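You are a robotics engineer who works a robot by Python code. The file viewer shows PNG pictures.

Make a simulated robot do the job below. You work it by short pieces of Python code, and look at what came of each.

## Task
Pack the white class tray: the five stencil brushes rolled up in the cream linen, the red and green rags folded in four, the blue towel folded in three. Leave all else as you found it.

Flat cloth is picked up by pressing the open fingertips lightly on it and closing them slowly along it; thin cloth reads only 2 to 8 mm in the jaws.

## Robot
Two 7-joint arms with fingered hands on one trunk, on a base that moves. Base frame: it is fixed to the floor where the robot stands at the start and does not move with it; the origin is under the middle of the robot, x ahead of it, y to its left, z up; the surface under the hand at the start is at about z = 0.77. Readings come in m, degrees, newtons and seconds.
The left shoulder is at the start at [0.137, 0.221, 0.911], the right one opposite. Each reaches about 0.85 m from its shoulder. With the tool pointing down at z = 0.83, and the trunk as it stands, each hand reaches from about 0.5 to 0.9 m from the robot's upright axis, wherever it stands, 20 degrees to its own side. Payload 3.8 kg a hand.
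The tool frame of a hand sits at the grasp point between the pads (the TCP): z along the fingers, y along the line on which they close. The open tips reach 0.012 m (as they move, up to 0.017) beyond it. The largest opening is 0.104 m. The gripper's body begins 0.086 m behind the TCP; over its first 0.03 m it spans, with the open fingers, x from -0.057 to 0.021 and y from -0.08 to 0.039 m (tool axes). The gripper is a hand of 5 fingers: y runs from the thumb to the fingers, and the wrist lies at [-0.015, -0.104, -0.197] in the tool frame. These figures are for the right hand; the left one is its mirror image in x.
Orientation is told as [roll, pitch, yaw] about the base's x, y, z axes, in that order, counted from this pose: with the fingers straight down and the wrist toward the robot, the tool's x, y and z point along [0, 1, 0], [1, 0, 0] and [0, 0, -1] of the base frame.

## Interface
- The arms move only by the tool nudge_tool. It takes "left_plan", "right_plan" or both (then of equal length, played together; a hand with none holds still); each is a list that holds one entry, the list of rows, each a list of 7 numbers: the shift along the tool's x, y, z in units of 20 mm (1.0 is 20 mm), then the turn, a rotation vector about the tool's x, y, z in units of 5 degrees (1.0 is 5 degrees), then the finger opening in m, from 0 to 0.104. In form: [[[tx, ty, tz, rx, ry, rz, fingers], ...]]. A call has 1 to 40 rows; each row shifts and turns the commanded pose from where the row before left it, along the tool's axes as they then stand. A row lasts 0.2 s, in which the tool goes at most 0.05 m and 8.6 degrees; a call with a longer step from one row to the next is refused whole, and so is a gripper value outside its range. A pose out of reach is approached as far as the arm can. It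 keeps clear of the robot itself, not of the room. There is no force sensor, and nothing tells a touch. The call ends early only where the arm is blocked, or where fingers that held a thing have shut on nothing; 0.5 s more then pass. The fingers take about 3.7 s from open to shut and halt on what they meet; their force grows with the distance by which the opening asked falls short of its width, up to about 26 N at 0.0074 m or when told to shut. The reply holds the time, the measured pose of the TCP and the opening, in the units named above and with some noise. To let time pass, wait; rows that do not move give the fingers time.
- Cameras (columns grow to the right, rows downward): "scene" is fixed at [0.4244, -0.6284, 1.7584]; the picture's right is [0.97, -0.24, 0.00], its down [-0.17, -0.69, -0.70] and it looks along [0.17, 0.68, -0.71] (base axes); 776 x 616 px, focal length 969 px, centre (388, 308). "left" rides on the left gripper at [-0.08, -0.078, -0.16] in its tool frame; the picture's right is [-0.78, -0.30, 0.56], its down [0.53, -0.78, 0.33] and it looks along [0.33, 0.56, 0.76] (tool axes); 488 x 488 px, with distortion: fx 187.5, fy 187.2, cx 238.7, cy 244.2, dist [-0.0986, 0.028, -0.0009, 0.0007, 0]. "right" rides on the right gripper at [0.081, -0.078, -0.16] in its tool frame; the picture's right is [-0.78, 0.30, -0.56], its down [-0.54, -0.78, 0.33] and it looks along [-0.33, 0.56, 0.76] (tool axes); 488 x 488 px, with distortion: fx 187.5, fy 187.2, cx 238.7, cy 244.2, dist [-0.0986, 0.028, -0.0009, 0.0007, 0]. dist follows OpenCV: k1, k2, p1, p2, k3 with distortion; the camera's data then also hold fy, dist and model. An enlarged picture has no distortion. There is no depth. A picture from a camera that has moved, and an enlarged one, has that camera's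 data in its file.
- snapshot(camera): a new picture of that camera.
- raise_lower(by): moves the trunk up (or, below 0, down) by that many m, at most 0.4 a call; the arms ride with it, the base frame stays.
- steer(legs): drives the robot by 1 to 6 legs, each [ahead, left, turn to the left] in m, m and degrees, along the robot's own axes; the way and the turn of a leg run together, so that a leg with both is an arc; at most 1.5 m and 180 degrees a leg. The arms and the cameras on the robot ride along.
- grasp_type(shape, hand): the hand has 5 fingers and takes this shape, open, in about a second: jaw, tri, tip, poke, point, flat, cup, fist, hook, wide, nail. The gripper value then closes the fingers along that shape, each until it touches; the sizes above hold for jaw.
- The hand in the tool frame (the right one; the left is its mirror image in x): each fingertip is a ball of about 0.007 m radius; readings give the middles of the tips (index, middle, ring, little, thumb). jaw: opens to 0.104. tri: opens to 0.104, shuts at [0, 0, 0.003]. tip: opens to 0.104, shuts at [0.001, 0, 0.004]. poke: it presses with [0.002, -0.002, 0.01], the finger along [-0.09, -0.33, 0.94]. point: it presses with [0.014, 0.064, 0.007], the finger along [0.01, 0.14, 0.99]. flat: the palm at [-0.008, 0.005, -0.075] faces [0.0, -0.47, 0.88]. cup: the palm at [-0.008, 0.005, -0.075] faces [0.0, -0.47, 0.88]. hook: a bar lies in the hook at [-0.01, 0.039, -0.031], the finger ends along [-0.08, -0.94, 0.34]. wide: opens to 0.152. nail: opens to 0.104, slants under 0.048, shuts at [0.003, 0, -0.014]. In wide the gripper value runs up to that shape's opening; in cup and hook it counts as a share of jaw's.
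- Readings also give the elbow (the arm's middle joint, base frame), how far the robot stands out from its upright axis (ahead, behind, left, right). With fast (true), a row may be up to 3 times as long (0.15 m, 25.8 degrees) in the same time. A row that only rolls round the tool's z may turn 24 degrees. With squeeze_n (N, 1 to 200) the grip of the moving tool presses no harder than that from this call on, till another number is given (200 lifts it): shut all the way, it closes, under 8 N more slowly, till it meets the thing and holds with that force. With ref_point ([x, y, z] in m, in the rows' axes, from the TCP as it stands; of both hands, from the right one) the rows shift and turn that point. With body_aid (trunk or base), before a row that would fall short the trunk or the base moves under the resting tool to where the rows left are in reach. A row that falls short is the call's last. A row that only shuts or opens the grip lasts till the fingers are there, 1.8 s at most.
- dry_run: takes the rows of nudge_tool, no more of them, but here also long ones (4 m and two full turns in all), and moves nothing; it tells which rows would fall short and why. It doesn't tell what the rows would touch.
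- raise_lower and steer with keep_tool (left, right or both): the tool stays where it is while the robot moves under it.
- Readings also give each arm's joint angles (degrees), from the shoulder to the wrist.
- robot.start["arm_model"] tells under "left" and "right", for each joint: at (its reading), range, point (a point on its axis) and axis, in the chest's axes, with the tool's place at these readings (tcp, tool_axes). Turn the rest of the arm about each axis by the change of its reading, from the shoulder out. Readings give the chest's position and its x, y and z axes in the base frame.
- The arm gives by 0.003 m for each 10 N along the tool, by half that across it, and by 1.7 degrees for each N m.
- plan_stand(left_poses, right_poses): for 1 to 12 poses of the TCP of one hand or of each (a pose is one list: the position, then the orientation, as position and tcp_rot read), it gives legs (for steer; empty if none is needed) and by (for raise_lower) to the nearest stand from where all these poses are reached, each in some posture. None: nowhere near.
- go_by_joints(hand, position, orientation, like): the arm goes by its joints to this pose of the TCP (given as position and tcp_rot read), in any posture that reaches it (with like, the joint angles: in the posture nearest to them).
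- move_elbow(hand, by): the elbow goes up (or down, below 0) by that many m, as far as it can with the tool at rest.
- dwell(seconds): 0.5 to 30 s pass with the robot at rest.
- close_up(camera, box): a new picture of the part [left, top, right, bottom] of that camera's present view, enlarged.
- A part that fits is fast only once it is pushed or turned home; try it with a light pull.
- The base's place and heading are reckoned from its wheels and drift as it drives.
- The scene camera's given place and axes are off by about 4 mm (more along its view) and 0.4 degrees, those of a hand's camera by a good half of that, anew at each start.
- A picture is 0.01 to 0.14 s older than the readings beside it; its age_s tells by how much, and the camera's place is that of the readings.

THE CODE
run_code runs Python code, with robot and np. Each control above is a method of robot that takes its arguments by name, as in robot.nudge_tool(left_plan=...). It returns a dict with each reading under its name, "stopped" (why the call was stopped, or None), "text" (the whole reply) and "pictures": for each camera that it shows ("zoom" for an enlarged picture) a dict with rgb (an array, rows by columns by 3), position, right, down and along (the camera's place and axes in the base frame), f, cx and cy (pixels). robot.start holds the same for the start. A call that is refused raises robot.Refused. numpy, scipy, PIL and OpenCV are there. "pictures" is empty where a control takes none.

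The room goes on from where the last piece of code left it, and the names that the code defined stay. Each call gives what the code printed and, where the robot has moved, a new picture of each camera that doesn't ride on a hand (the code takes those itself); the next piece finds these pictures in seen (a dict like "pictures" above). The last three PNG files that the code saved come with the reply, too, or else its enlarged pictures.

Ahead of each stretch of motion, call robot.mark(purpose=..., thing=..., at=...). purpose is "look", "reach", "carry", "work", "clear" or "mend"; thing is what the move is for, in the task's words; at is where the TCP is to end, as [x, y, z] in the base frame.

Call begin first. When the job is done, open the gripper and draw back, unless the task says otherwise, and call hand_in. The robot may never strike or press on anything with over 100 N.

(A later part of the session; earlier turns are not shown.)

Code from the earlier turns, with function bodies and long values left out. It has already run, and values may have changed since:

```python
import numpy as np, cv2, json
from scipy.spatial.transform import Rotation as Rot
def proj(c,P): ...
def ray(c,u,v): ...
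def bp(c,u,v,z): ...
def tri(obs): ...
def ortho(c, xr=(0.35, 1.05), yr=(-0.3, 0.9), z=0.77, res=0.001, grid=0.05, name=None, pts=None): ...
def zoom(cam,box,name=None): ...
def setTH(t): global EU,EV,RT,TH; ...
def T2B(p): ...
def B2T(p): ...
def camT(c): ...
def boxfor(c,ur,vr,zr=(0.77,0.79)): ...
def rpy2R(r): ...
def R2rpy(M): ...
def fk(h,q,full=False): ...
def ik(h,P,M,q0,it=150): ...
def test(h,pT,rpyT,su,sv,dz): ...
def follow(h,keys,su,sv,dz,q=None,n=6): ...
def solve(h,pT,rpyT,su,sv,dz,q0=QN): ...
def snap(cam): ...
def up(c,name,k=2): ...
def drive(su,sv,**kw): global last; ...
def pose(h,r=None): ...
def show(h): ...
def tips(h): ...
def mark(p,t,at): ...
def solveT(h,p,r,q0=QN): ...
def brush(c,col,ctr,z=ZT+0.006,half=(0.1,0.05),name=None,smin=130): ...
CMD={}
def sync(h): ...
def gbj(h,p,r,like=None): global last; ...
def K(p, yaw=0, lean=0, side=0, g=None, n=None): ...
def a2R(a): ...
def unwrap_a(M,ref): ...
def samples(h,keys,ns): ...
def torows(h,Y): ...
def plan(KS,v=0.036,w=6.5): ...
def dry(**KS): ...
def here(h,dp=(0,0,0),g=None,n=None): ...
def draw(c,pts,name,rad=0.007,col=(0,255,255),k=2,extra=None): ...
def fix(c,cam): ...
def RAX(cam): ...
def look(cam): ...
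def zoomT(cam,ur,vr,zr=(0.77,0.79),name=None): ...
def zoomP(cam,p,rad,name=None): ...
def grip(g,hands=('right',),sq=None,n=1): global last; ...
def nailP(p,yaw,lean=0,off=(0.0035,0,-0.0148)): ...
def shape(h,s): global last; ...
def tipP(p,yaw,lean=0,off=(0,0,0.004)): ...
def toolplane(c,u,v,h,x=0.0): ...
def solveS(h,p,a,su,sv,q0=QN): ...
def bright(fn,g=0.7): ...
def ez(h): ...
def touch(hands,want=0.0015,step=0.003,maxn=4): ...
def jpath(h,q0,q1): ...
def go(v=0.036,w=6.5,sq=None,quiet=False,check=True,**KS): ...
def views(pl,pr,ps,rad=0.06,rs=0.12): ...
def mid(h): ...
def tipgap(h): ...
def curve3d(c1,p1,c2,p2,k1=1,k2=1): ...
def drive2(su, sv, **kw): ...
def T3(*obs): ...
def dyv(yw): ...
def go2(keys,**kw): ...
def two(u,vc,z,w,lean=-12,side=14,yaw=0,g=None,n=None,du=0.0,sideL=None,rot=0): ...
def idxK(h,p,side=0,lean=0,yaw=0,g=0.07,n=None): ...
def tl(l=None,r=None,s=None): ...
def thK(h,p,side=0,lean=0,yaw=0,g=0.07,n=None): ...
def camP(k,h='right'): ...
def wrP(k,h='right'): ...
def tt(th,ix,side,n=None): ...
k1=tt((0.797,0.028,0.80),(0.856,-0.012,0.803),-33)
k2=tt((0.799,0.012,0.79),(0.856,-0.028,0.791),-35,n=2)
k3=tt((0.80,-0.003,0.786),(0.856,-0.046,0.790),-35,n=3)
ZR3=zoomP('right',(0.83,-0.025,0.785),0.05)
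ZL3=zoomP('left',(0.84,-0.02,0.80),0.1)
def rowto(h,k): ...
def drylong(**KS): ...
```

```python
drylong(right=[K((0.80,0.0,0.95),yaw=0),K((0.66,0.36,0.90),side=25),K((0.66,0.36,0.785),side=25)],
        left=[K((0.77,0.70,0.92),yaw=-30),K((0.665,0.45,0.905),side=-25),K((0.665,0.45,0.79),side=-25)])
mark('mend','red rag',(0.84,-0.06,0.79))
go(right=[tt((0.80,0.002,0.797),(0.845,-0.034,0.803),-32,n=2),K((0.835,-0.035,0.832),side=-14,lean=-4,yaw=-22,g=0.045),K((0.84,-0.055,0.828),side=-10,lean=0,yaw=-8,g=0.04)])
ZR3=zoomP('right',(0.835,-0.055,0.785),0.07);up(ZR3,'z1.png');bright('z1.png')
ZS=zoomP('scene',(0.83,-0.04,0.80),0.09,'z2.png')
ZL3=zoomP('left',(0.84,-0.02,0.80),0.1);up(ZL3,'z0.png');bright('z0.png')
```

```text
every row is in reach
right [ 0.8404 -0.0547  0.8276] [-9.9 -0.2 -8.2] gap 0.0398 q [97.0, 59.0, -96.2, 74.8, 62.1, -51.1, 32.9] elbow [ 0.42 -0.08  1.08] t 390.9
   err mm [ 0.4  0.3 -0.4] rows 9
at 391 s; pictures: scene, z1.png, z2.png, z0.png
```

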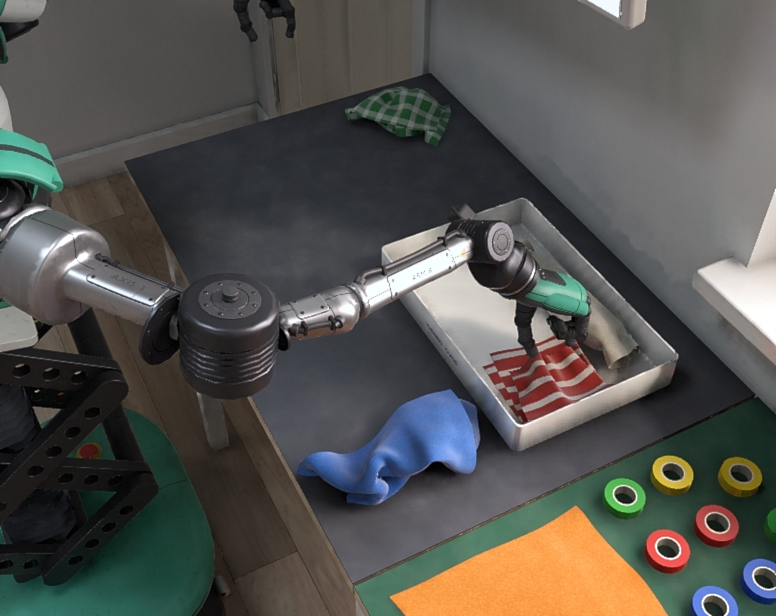

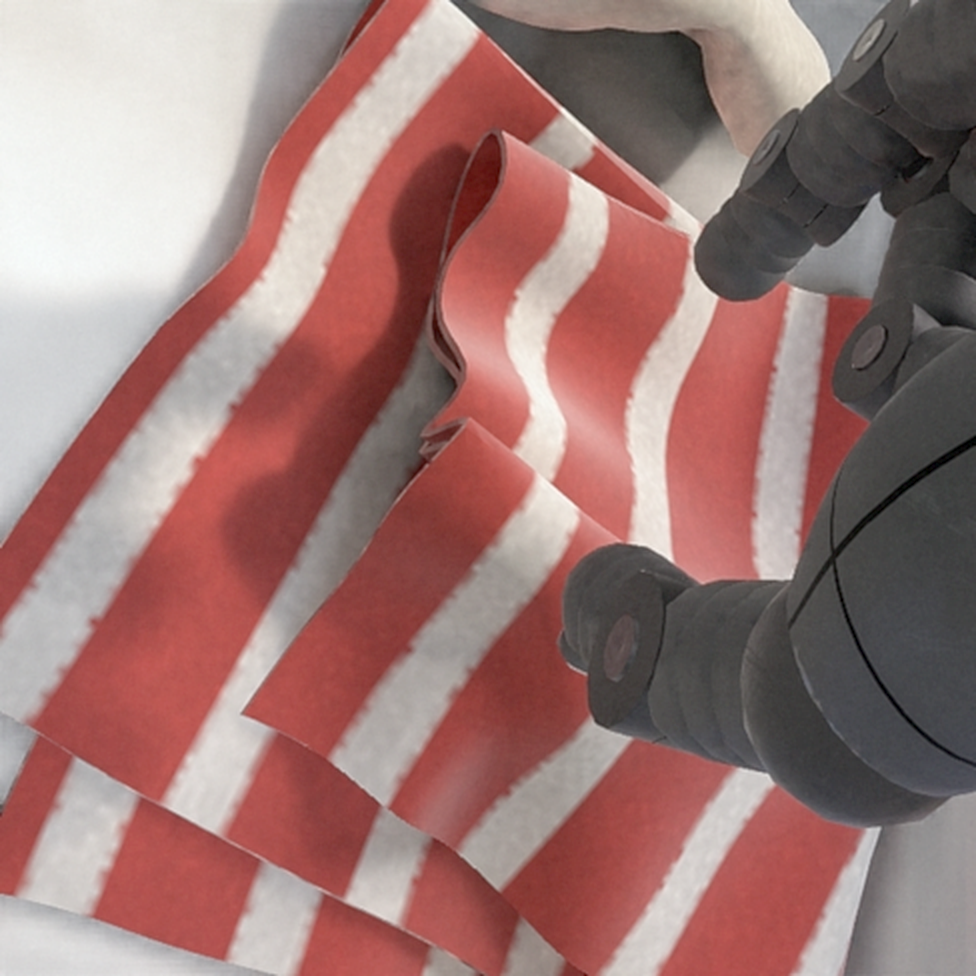

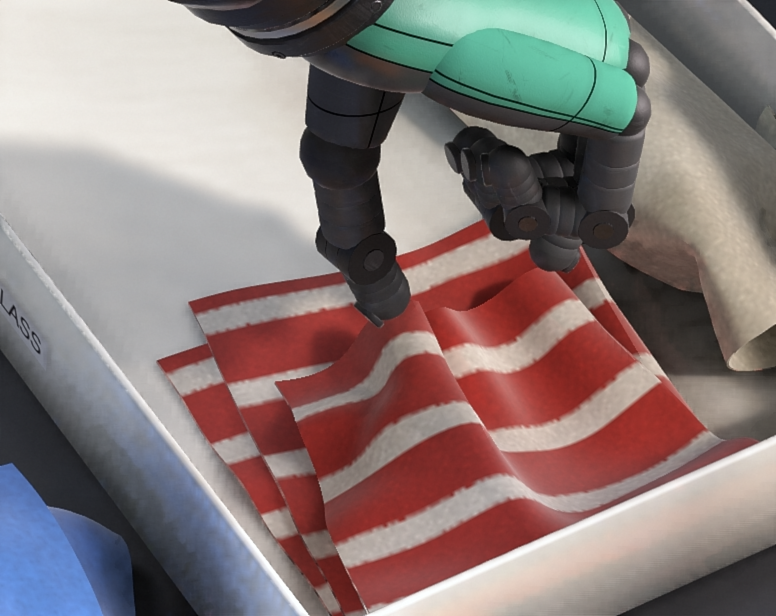

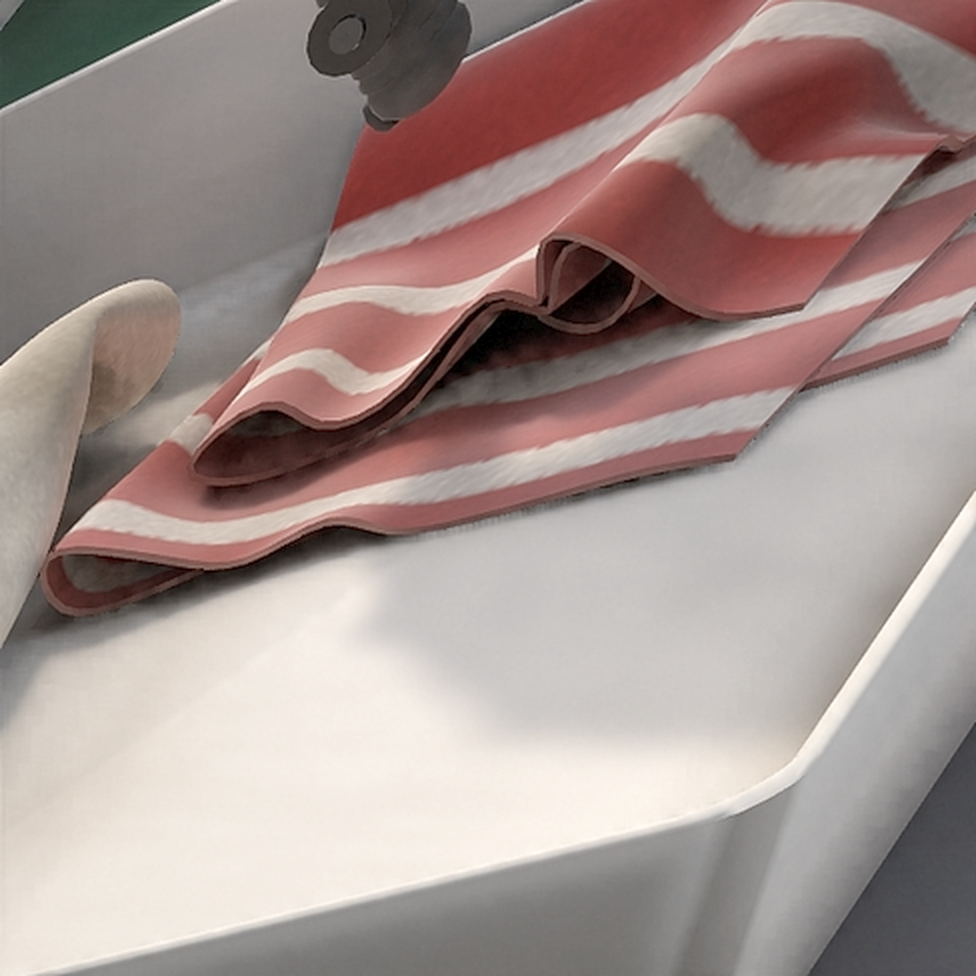

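```python
ZL2,ZR2=ZL3,ZR3
t=tips('right')
oL=np.array([408,75])/2-proj(ZL2,t[0])[0];print(oL)
aa=bp(ZR2,241/2,713/2,0.778);print('a',aa)
oL=np.array([803,310])/2-proj(ZL2,aa)[0];oS=np.array([276,382])-proj(ZS,aa)[0];print(oL,oS)
print('apex',*tl((497,296),(465,385),(450,308)))
print('valley',*tl((545,312),(422,440)))
print('peak',*tl((550,238),(467,420),(412,302)))
print('far valley',*tl((330,428),(440,280)))
print('far corner',*tl((193,468),(490,135)))
```

```text
[-18.74766816 -14.44143428]
a [ 0.7944383 -0.029985   0.778    ]
[-14.67286369  -8.72612522] [13.74188157  3.50796482]
apex [ 0.8437 -0.0403  0.7938] [0.0014 0.0017 0.0029]
valley [ 0.8337 -0.0375  0.7893] [0.0001 0.0001]
peak [ 0.8351 -0.0372  0.8003] [0.0004 0.0003 0.0006]
far valley [ 0.8618 -0.0357  0.7831] [0.0022 0.0022]
far corner [ 0.8855 -0.0353  0.7852] [0.0008 0.0008]
at 391 s; pictures: none, as the robot has not moved
```

```python
o=dict(side=-8,lean=-28,yaw=-74,g=0.04)
mark('mend','red rag',thK('right',(0.848,-0.058,0.787),**o)['p'])
go(right=[K((0.845,-0.035,0.83),side=-9,lean=-12,yaw=-38,g=0.04),thK('right',(0.843,-0.012,0.795),**o),thK('right',(0.846,-0.028,0.7865),n=2,**o),thK('right',(0.849,-0.058,0.7865),n=4,**o)])
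print(tips('right')[[0,4]])
ZR3=zoomP('right',(0.84,-0.055,0.79),0.05);up(ZR3,'z1.png');bright('z1.png')
ZS=zoomP('scene',(0.83,-0.04,0.80),0.09,'z2.png')
ZL3=zoomP('left',(0.84,-0.02,0.80),0.1);up(ZL3,'z0.png');bright('z0.png')
```

```text
right [ 0.8555 -0.0791  0.8014] [ -8.1 -27.9 -73.8] gap 0.0398 q [88.6, 27.7, -100.0, 43.4, 29.2, -88.0, 102.3] elbow [0.51 0.05 1.03] t 394.8
   err mm [-0.2  0.8 -0.6] rows 18
[[ 0.86161367 -0.10355468  0.81079372]
 [ 0.8494604  -0.05675783  0.78624494]]
at 395 s; pictures: scene, z1.png, z2.png, z0.png
```

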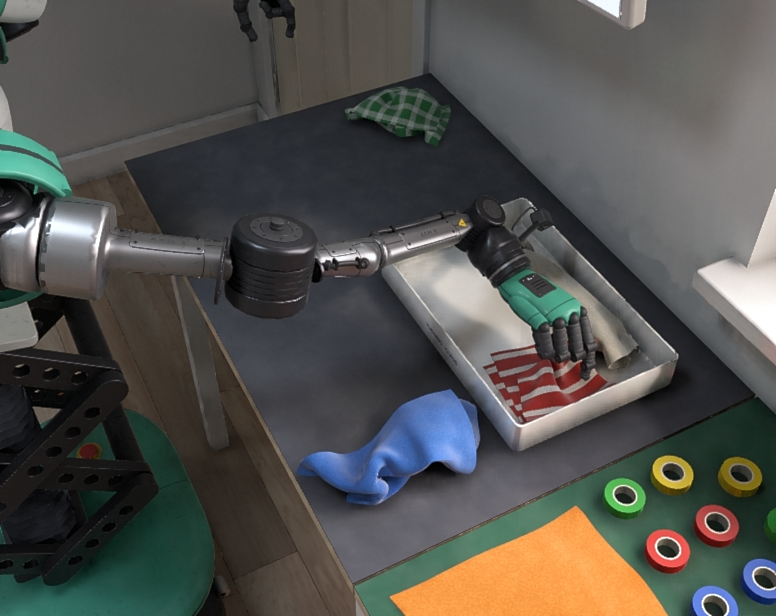

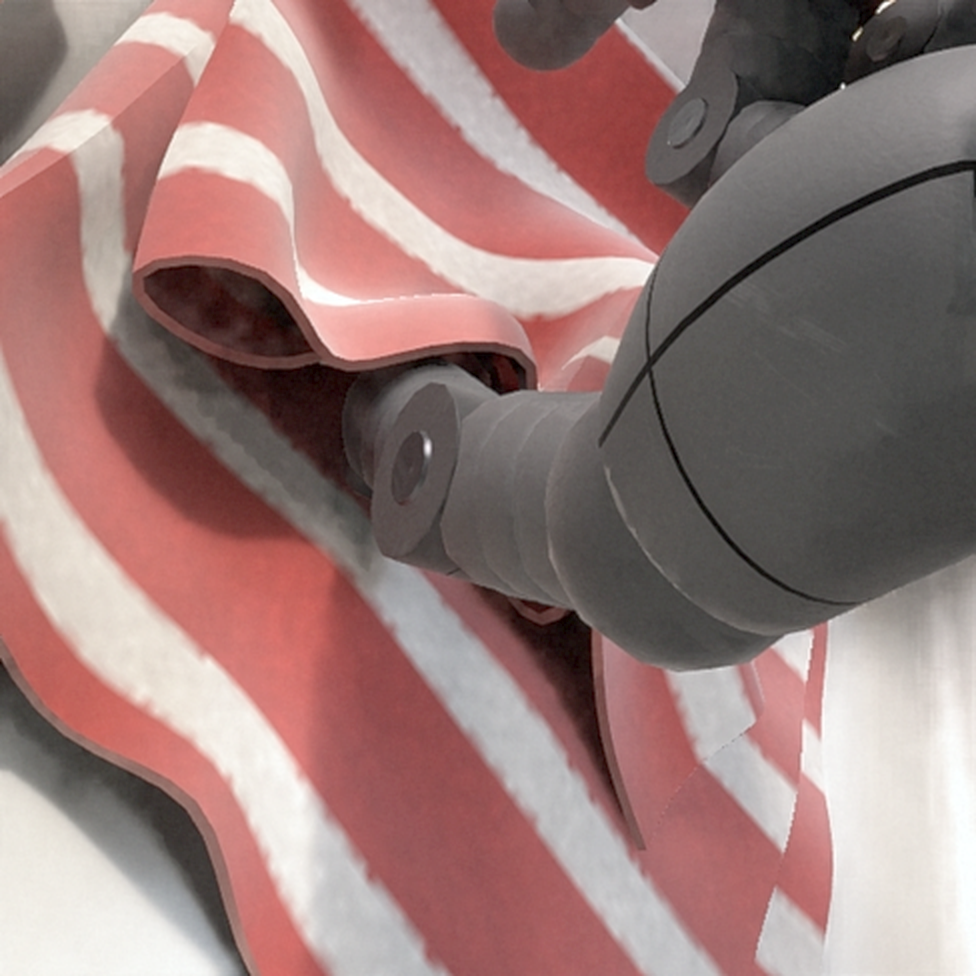

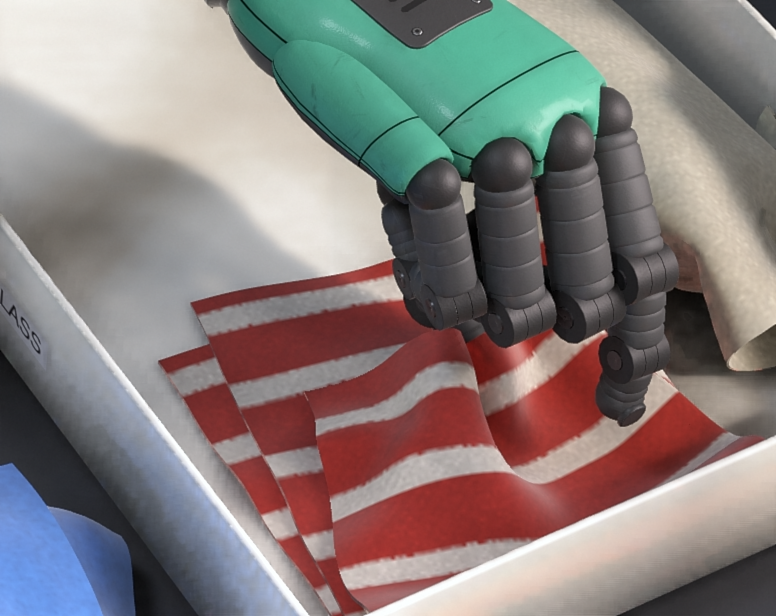

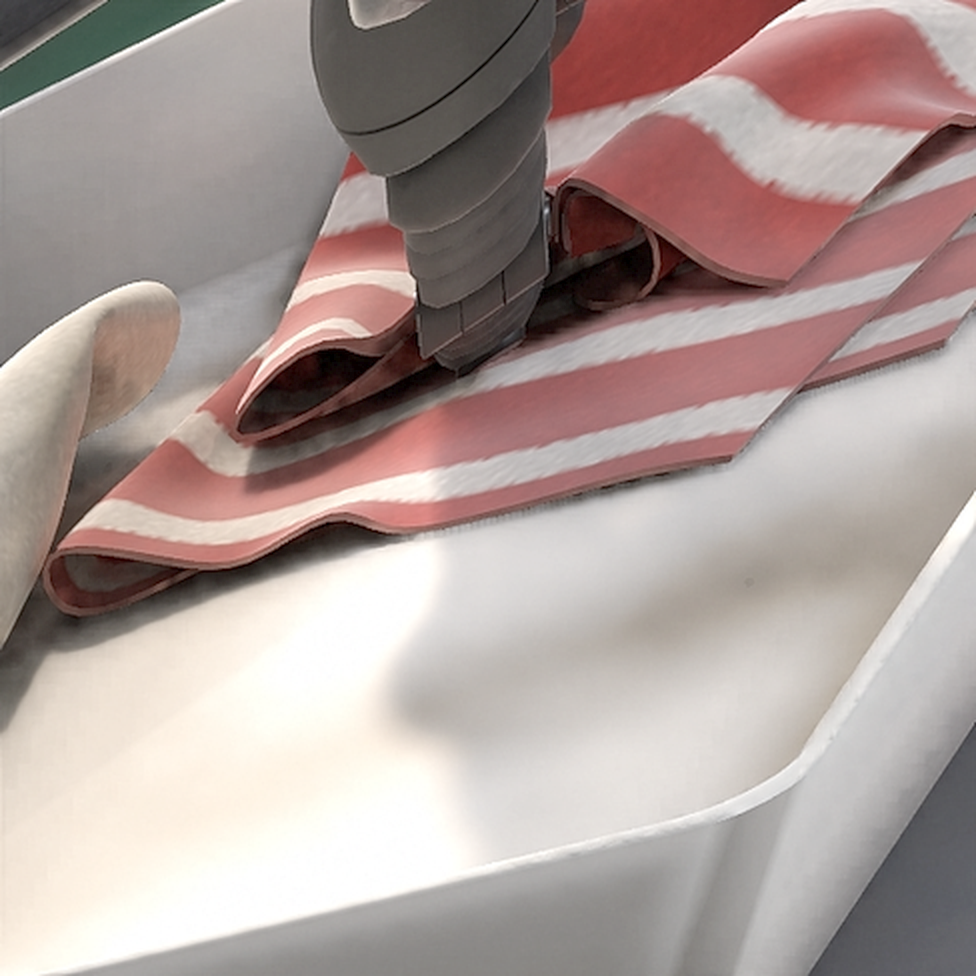

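```python
go(right=[thK('right',(0.838,-0.061,0.788),n=2,**o),thK('right',(0.815,-0.055,0.788),n=4,**o)])
print(tips('right')[[0,4]])
ZR3=zoomP('right',(0.82,-0.05,0.79),0.06);up(ZR3,'z1.png');bright('z1.png')
ZS=zoomP('scene',(0.83,-0.04,0.80),0.09,'z2.png')
ZL3=zoomP('left',(0.82,-0.02,0.80),0.1);up(ZL3,'z0.png');bright('z0.png')
```

```text
right [ 0.8217 -0.0765  0.8026] [ -8.2 -28.  -73.7] gap 0.0398 q [89.0, 36.8, -99.7, 60.6, 27.9, -95.0, 106.4] elbow [0.49 0.   1.04] t 396.6
   err mm [ 0.   0.4 -0.9] rows 6
[[ 0.82792451 -0.10097389  0.81203915]
 [ 0.81570344 -0.05424013  0.78740398]]
at 397 s; pictures: scene, z1.png, z2.png, z0.png
```

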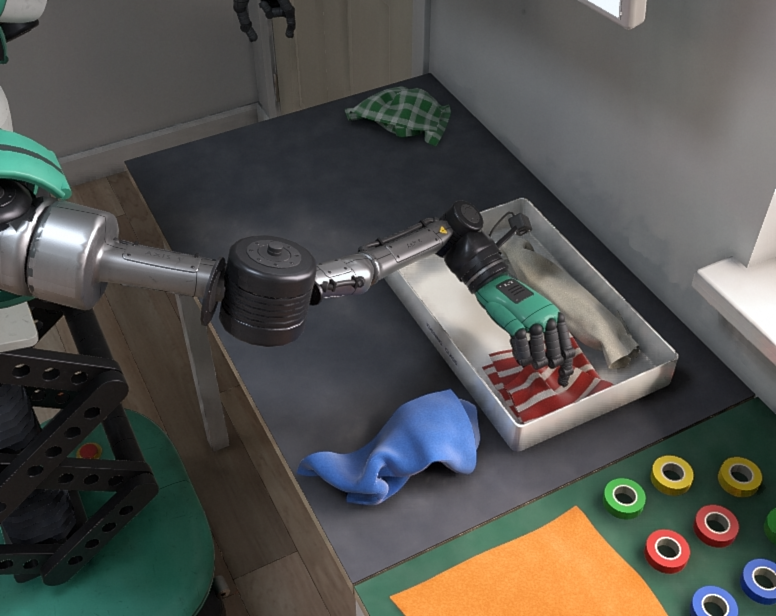

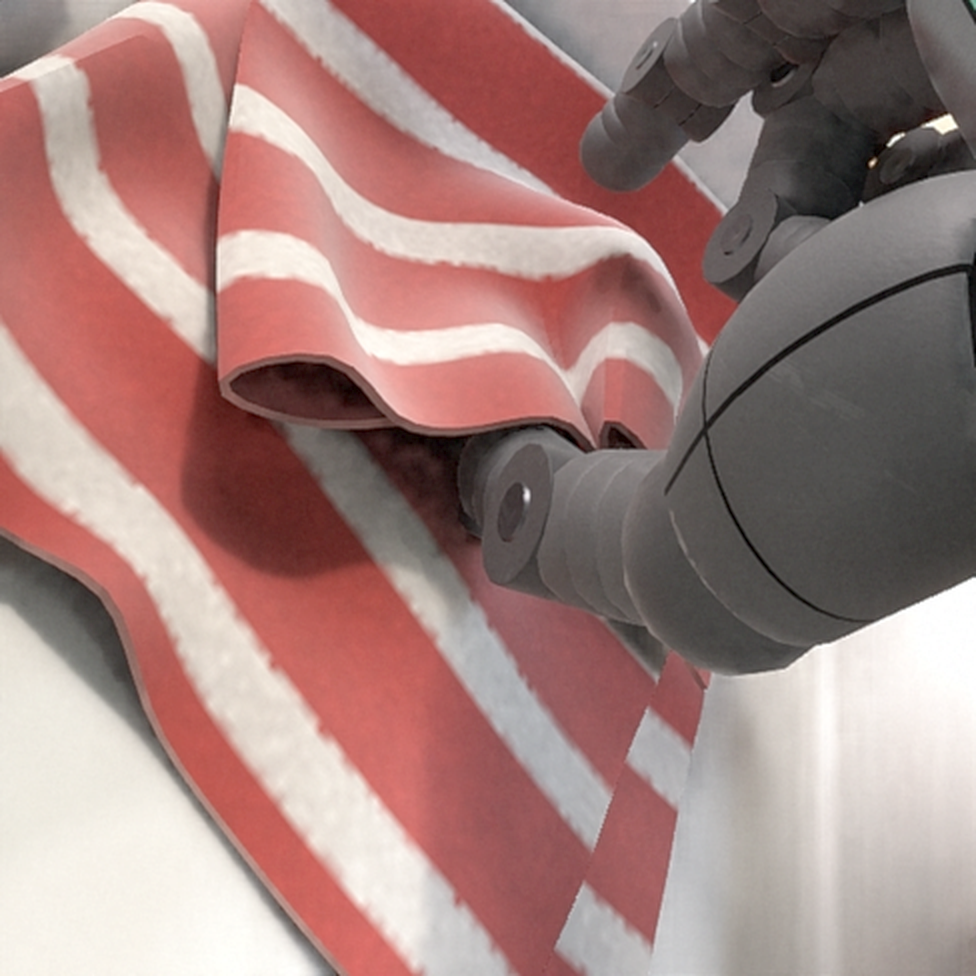

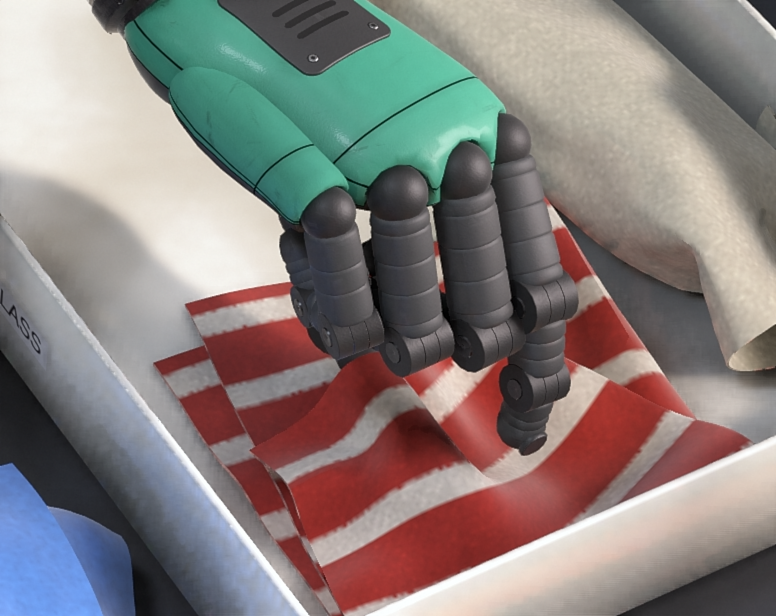

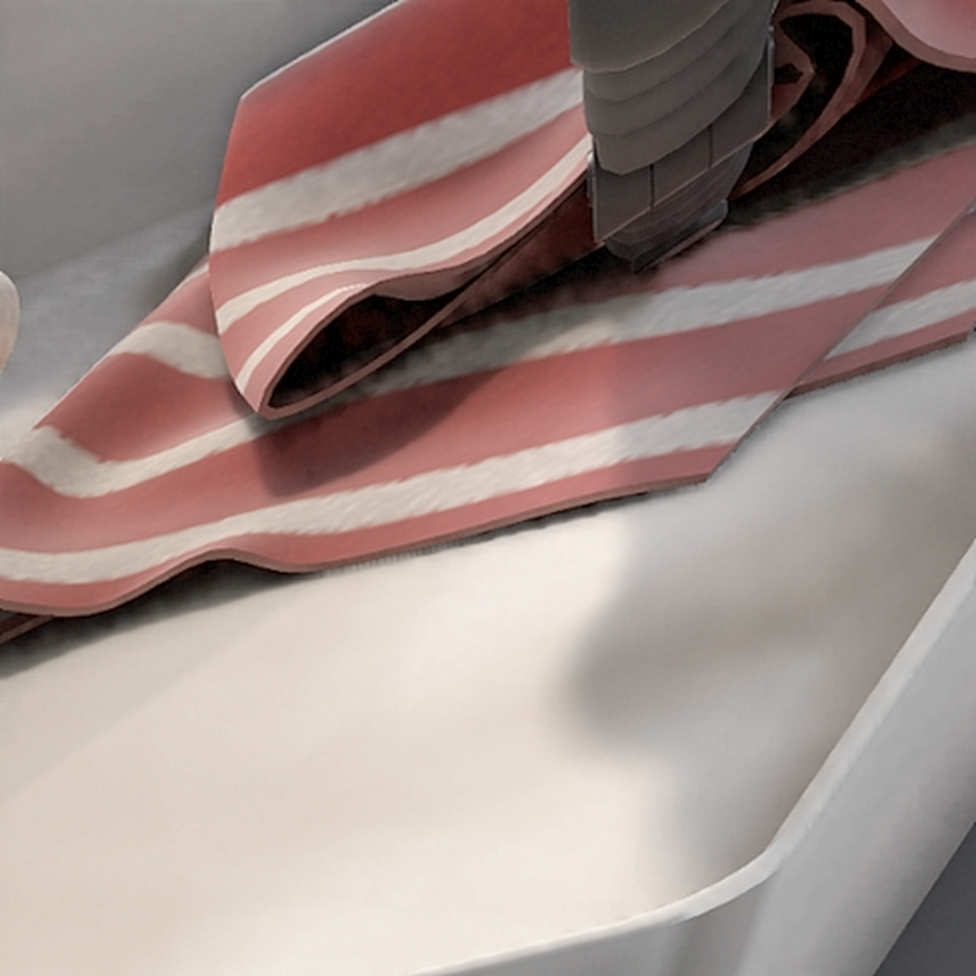

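```python
o2=dict(side=-8,lean=-34,yaw=-76)
go(right=[thK('right',(0.822,-0.062,0.790),g=0.03,n=2,**o2),thK('right',(0.826,-0.064,0.795),g=0.006,n=5,**o2),thK('right',(0.826,-0.063,0.797),g=0.0,n=3,**o2)],sq=12)
print(tips('right')[[0,4]],tipgap('right'))
P=mid('right')
ZR3=zoomP('right',P,0.04);up(ZR3,'z1.png');bright('z1.png')
ZS=zoomP('scene',P,0.07,'z2.png')
```

```text
right [ 0.8279 -0.0669  0.803 ] [ -8.  -33.9 -75.9] gap 0.0 q [87.5, 31.1, -100.9, 54.5, 24.4, -97.9, 109.1] elbow [0.5  0.03 1.03] t 400.0
   err mm [ 0.4  0.4 -0.7] rows 10
[[ 0.83031039 -0.07464117  0.80168721]
 [ 0.82537228 -0.06330292  0.79420062]] 0.0145
at 403 s; pictures: scene, z1.png, z2.png
```

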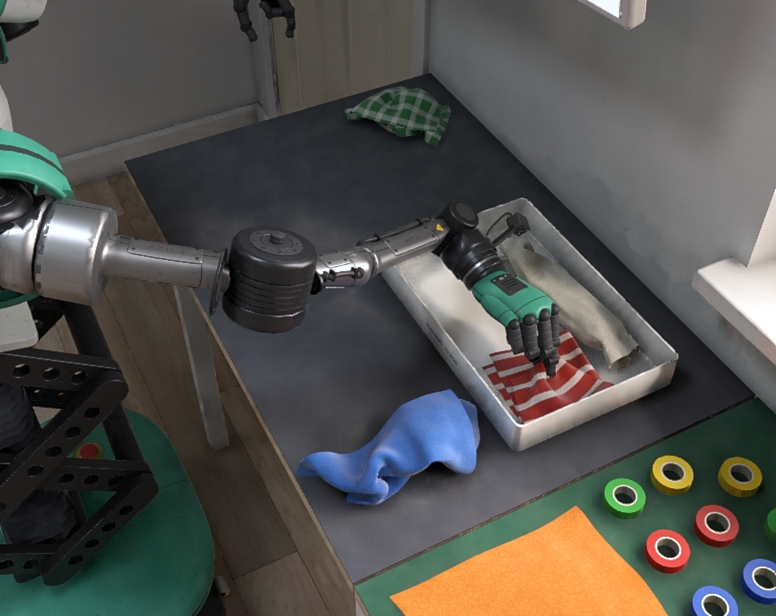

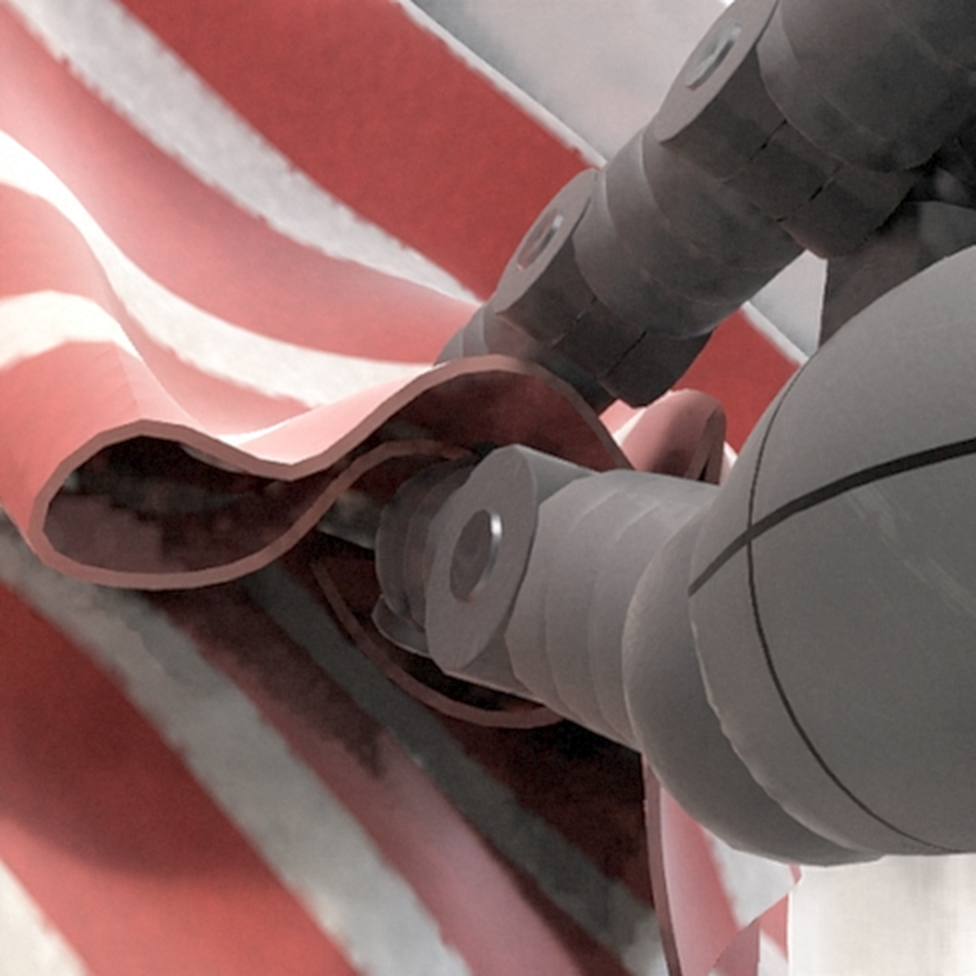

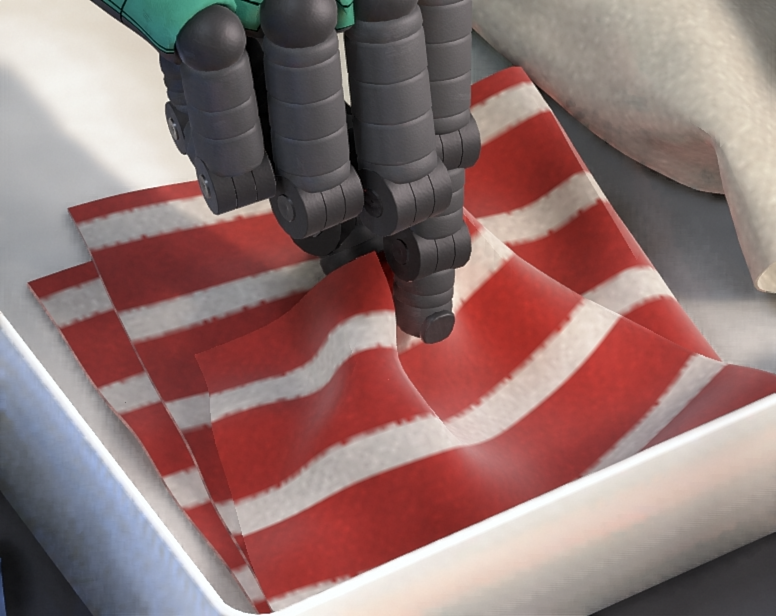

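```python
go(right=[K((0.83,-0.066,0.825),side=-8,lean=-30,yaw=-78,n=2),K((0.832,-0.075,0.862),side=-8,lean=-22,yaw=-80,n=3)])
print(tips('right')[[0,4]],tipgap('right'))
P=mid('right')
ZR3=zoomP('right',P+(0,0,-0.02),0.08);up(ZR3,'z1.png');bright('z1.png')
ZS=zoomP('scene',P+(0,0,-0.03),0.09,'z2.png')
ZL3=zoomP('left',P+(0,0.02,-0.02),0.1);up(ZL3,'z0.png');bright('z0.png')
```

```text
right [ 0.8316 -0.0738  0.8617] [ -7.8 -22.  -79.8] gap 0.0 q [94.5, 34.6, -94.9, 54.7, 34.0, -99.1, 99.5] elbow [0.5  0.01 1.07] t 406.2
   err mm [-0.4  1.2 -0.3] rows 5
[[ 0.83341464 -0.0812842   0.85874431]
 [ 0.82903174 -0.06837776  0.85392727]] 0.0145
at 407 s; pictures: scene, z1.png, z2.png, z0.png
```

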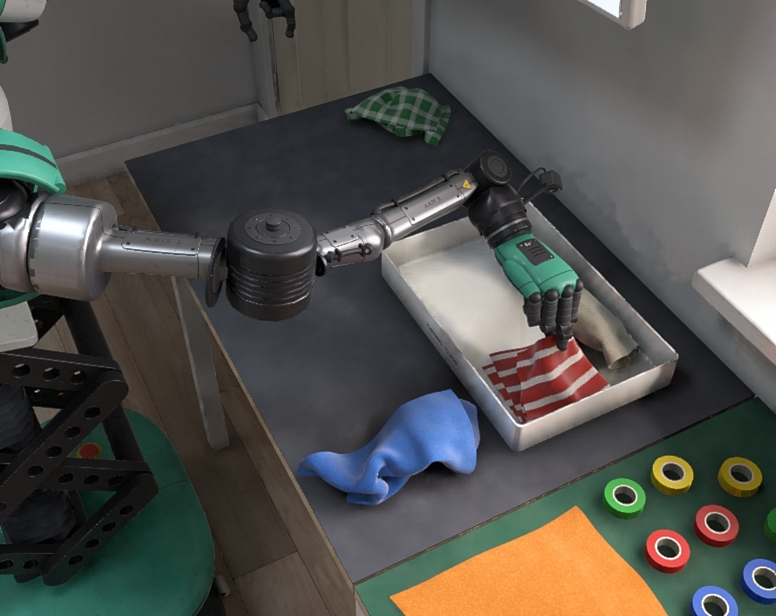

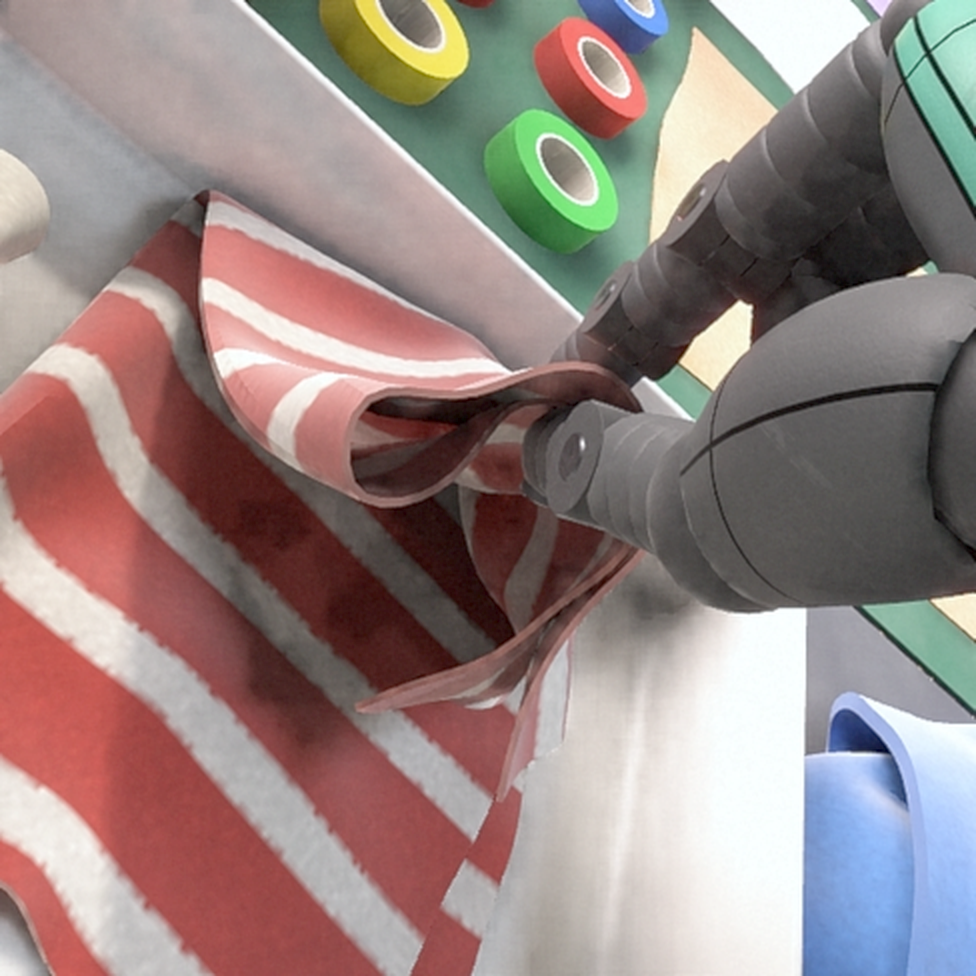

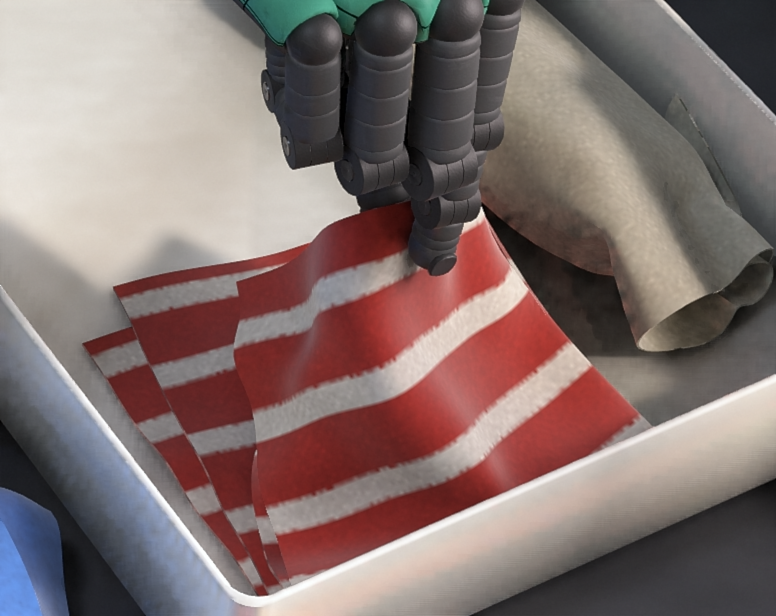

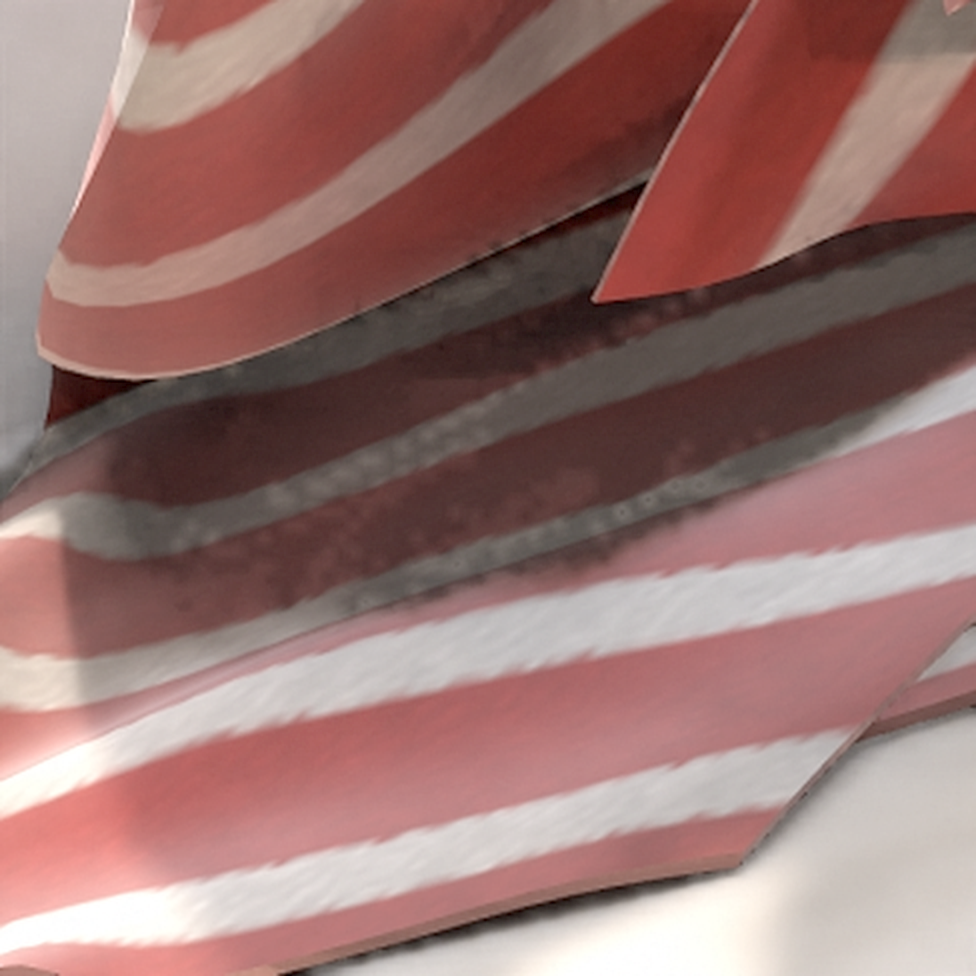

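```python
ZL2,ZR2=ZL3,ZR3
HR=look('right');cc=bp(ZS,113,286,0.775);print('c scene',cc)
cc=np.array([0.791,0.007,0.775])
oL=np.array([738,866])/2-proj(ZL2,cc)[0];oS=np.array([113,286])-proj(ZS,cc)[0];print(oL,oS)
print('d',*tl((595,301),(355,709)))
print('a',*tl(None,(500,800),(237,282)))
print('crease far',bp(ZR3,205/2,192/2,0.79))
up(HR,'z1.png');bright('z1.png')
ZL3=zoomP('left',P+(-0.01,0.05,-0.0),0.14);up(ZL3,'z0.png');bright('z0.png')
for k in [K((0.805,-0.055,0.835),side=-24,lean=-30,yaw=-84),K((0.85,-0.025,0.80),side=-14,lean=-34,yaw=-90)]: print(solveT('right',k['p'],k['a']),camP(k).round(3))
```

```text
c scene [0.79157153 0.00808793 0.775     ]
[-16.95526672 -12.24403348] [-0.45160385 -2.72967816]
d [ 0.8248 -0.0442  0.8055] [0.0002 0.0002]
a [ 0.8014 -0.0388  0.8173] [0.001 0.001]
crease far [ 0.89532318 -0.13270037  0.79      ]
(array([  85.,    7.,  -69.,   11.,    2., -101.,   86.]), 2, 9, array([0.53, 0.15, 1.03])) [0.93  0.083 0.894]
(array([ 84.,   1., -74.,   5.,   4., -95.,  99.]), 33, 3, array([0.53, 0.18, 1.02])) [0.967 0.116 0.869]
at 407 s; pictures: z1.png, z0.png
```

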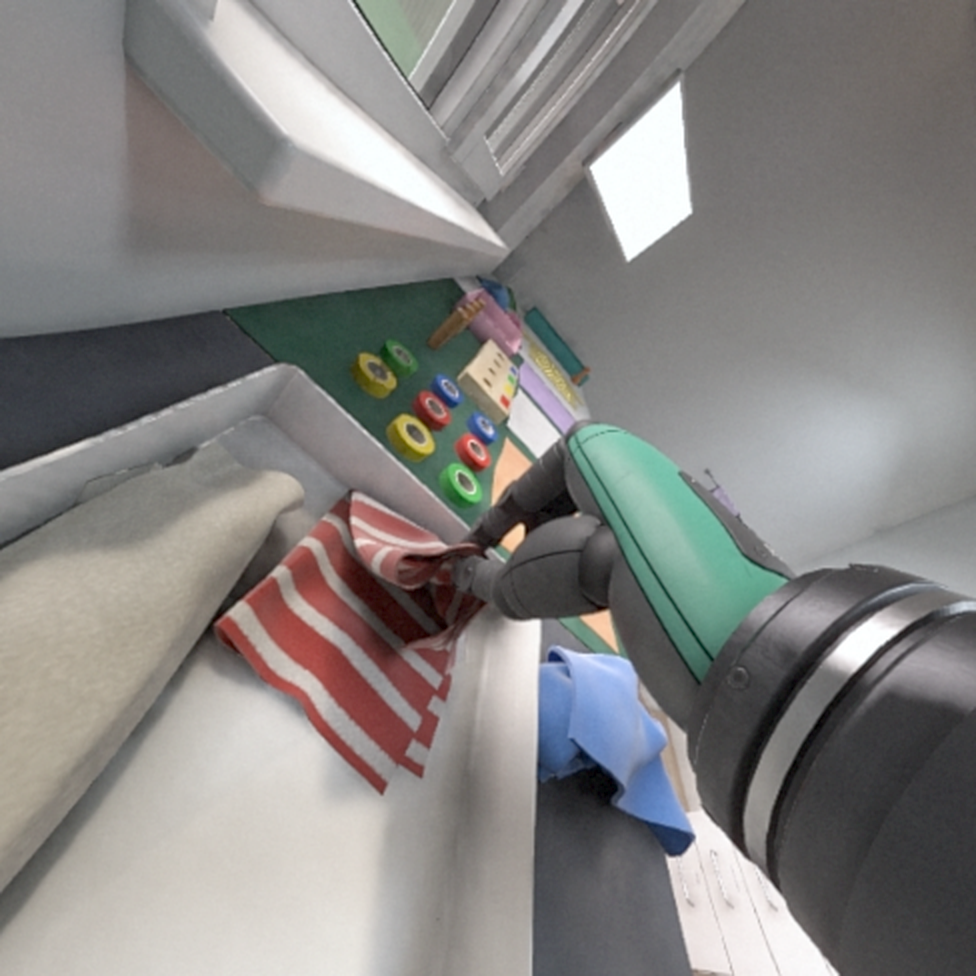

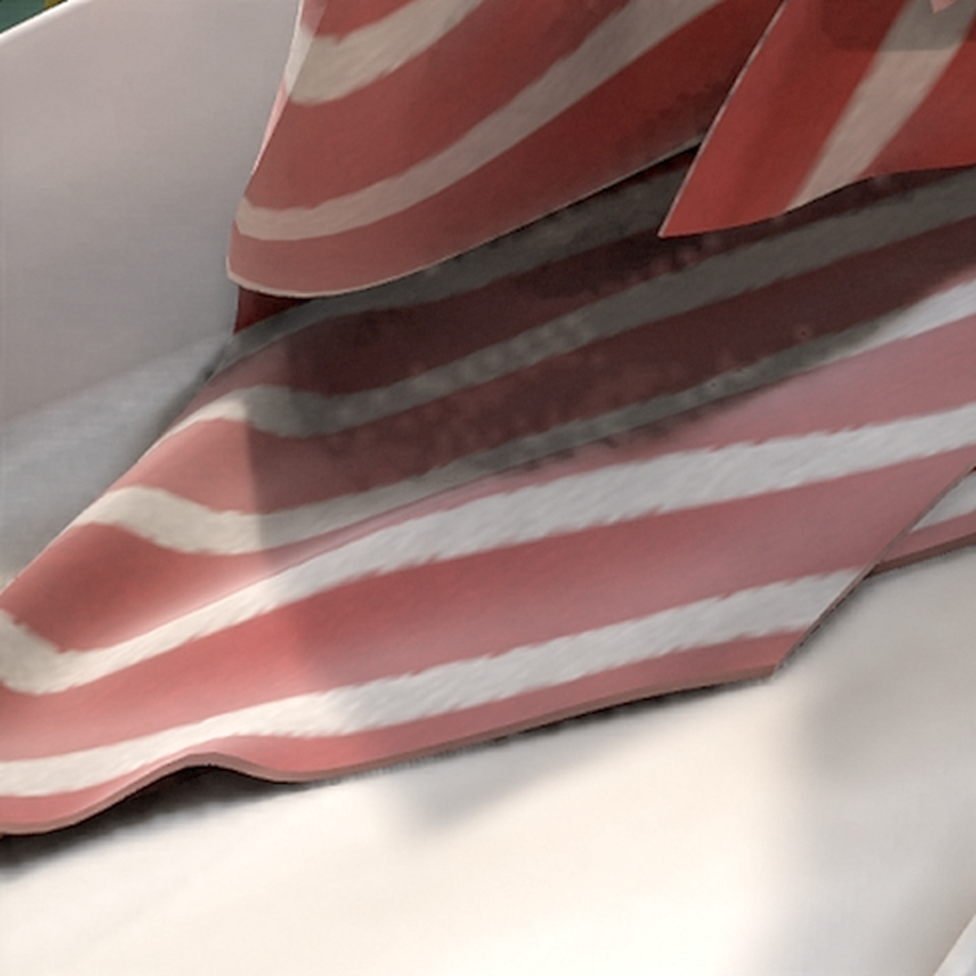

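```python
def bpv(c,u,v,vv):
    p0=bp(c,u,v,0.7);o=c['position'];t=(vv-o[1])/(p0[1]-o[1]);return o+t*(p0-o)
for uv,vv in [((632,550),-0.055),((570,602),-0.05),((510,645),-0.047),((440,678),-0.045),((355,709),-0.044)]:
    print('d edge',bpv(ZR3,uv[0]/2,uv[1]/2,vv).round(3))
for uv,vv in [((640,555),-0.055),((570,615),-0.048),((530,680),-0.043),((500,800),-0.039)]:
    print('a edge',bpv(ZR3,uv[0]/2,uv[1]/2,vv).round(3))
print('far corner',bpv(ZR3,365/2,490/2,-0.05).round(3),bpv(ZR3,365/2,490/2,-0.06).round(3))
for s,l,y in [(-20,-25,-70),(-30,-25,-60),(-30,-15,-70),(-40,-20,-50)]:
    k=K((0.81,-0.06,0.835),side=s,lean=l,yaw=y);print(s,l,y,solveT('right',k['p'],k['a']),camP(k).round(3),wrP(k).round(3))
```

```text
d edge [ 0.819 -0.055  0.86 ]
d edge [ 0.819 -0.05   0.849]
d edge [ 0.82  -0.047  0.836]
d edge [ 0.822 -0.045  0.823]
d edge [ 0.825 -0.044  0.806]
a edge [ 0.817 -0.055  0.86 ]
a edge [ 0.819 -0.048  0.848]
a edge [ 0.815 -0.043  0.838]
a edge [ 0.8   -0.039  0.816]
far corner [ 0.854 -0.05   0.839] [ 0.85  -0.06   0.829]
-20 -25 -70 (array([  83.,   33.,  -81.,   58.,   17., -105.,   88.]), 0, 10, array([0.49, 0.02, 1.02])) [0.891 0.1   0.913] [0.8   0.122 0.963]
-30 -25 -60 (array([  81.,   32.,  -79.,   57.,   11., -104.,   77.]), 0, 11, array([0.49, 0.02, 1.01])) [0.884 0.112 0.891] [0.799 0.13  0.952]
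-30 -15 -70 (array([  88.,   23.,  -83.,   36.,   26., -102.,   74.]), 0, 13, array([0.52, 0.07, 1.04])) [0.917 0.086 0.91 ] [0.84  0.107 0.98 ]
-40 -20 -50 (array([  82.,   32.,  -80.,   56.,   12., -102.,   66.]), 0, 13, array([0.49, 0.03, 1.01])) [0.874 0.121 0.875] [0.8   0.131 0.95 ]
at 407 s; pictures: none, as the robot has not moved
```

```python
mark('work','red rag',(0.858,-0.027,0.80))
go(right=[K((0.806,-0.06,0.846),side=-17,lean=-24,yaw=-74,n=3),K((0.812,-0.054,0.831),side=-17,lean=-25,yaw=-74,n=2),K((0.838,-0.044,0.819),side=-12,lean=-27,yaw=-76,n=3),K((0.856,-0.036,0.807),side=-7,lean=-30,yaw=-78,n=2)])
print(tips('right')[[0,4]],tipgap('right'))
P=mid('right')
ZR3=zoomP('right',(0.835,-0.03,0.79),0.08);up(ZR3,'z1.png');bright('z1.png')
ZS=zoomP('scene',(0.83,-0.04,0.80),0.09,'z2.png')
ZL3=zoomP('left',(0.83,-0.02,0.80),0.1);up(ZL3,'z0.png');bright('z0.png')
```

```text
right [ 0.8556 -0.0351  0.8069] [ -7.3 -30.  -77.9] gap 0.0 q [87.4, 20.3, -97.6, 38.3, 27.0, -94.2, 104.6] elbow [0.52 0.08 1.03] t 409.7
   err mm [-0.4  0.9 -0.1] rows 10
[[ 0.85776471 -0.04283029  0.80504342]
 [ 0.85312061 -0.03086992  0.79838221]] 0.0145
at 410 s; pictures: scene, z1.png, z2.png, z0.png
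```

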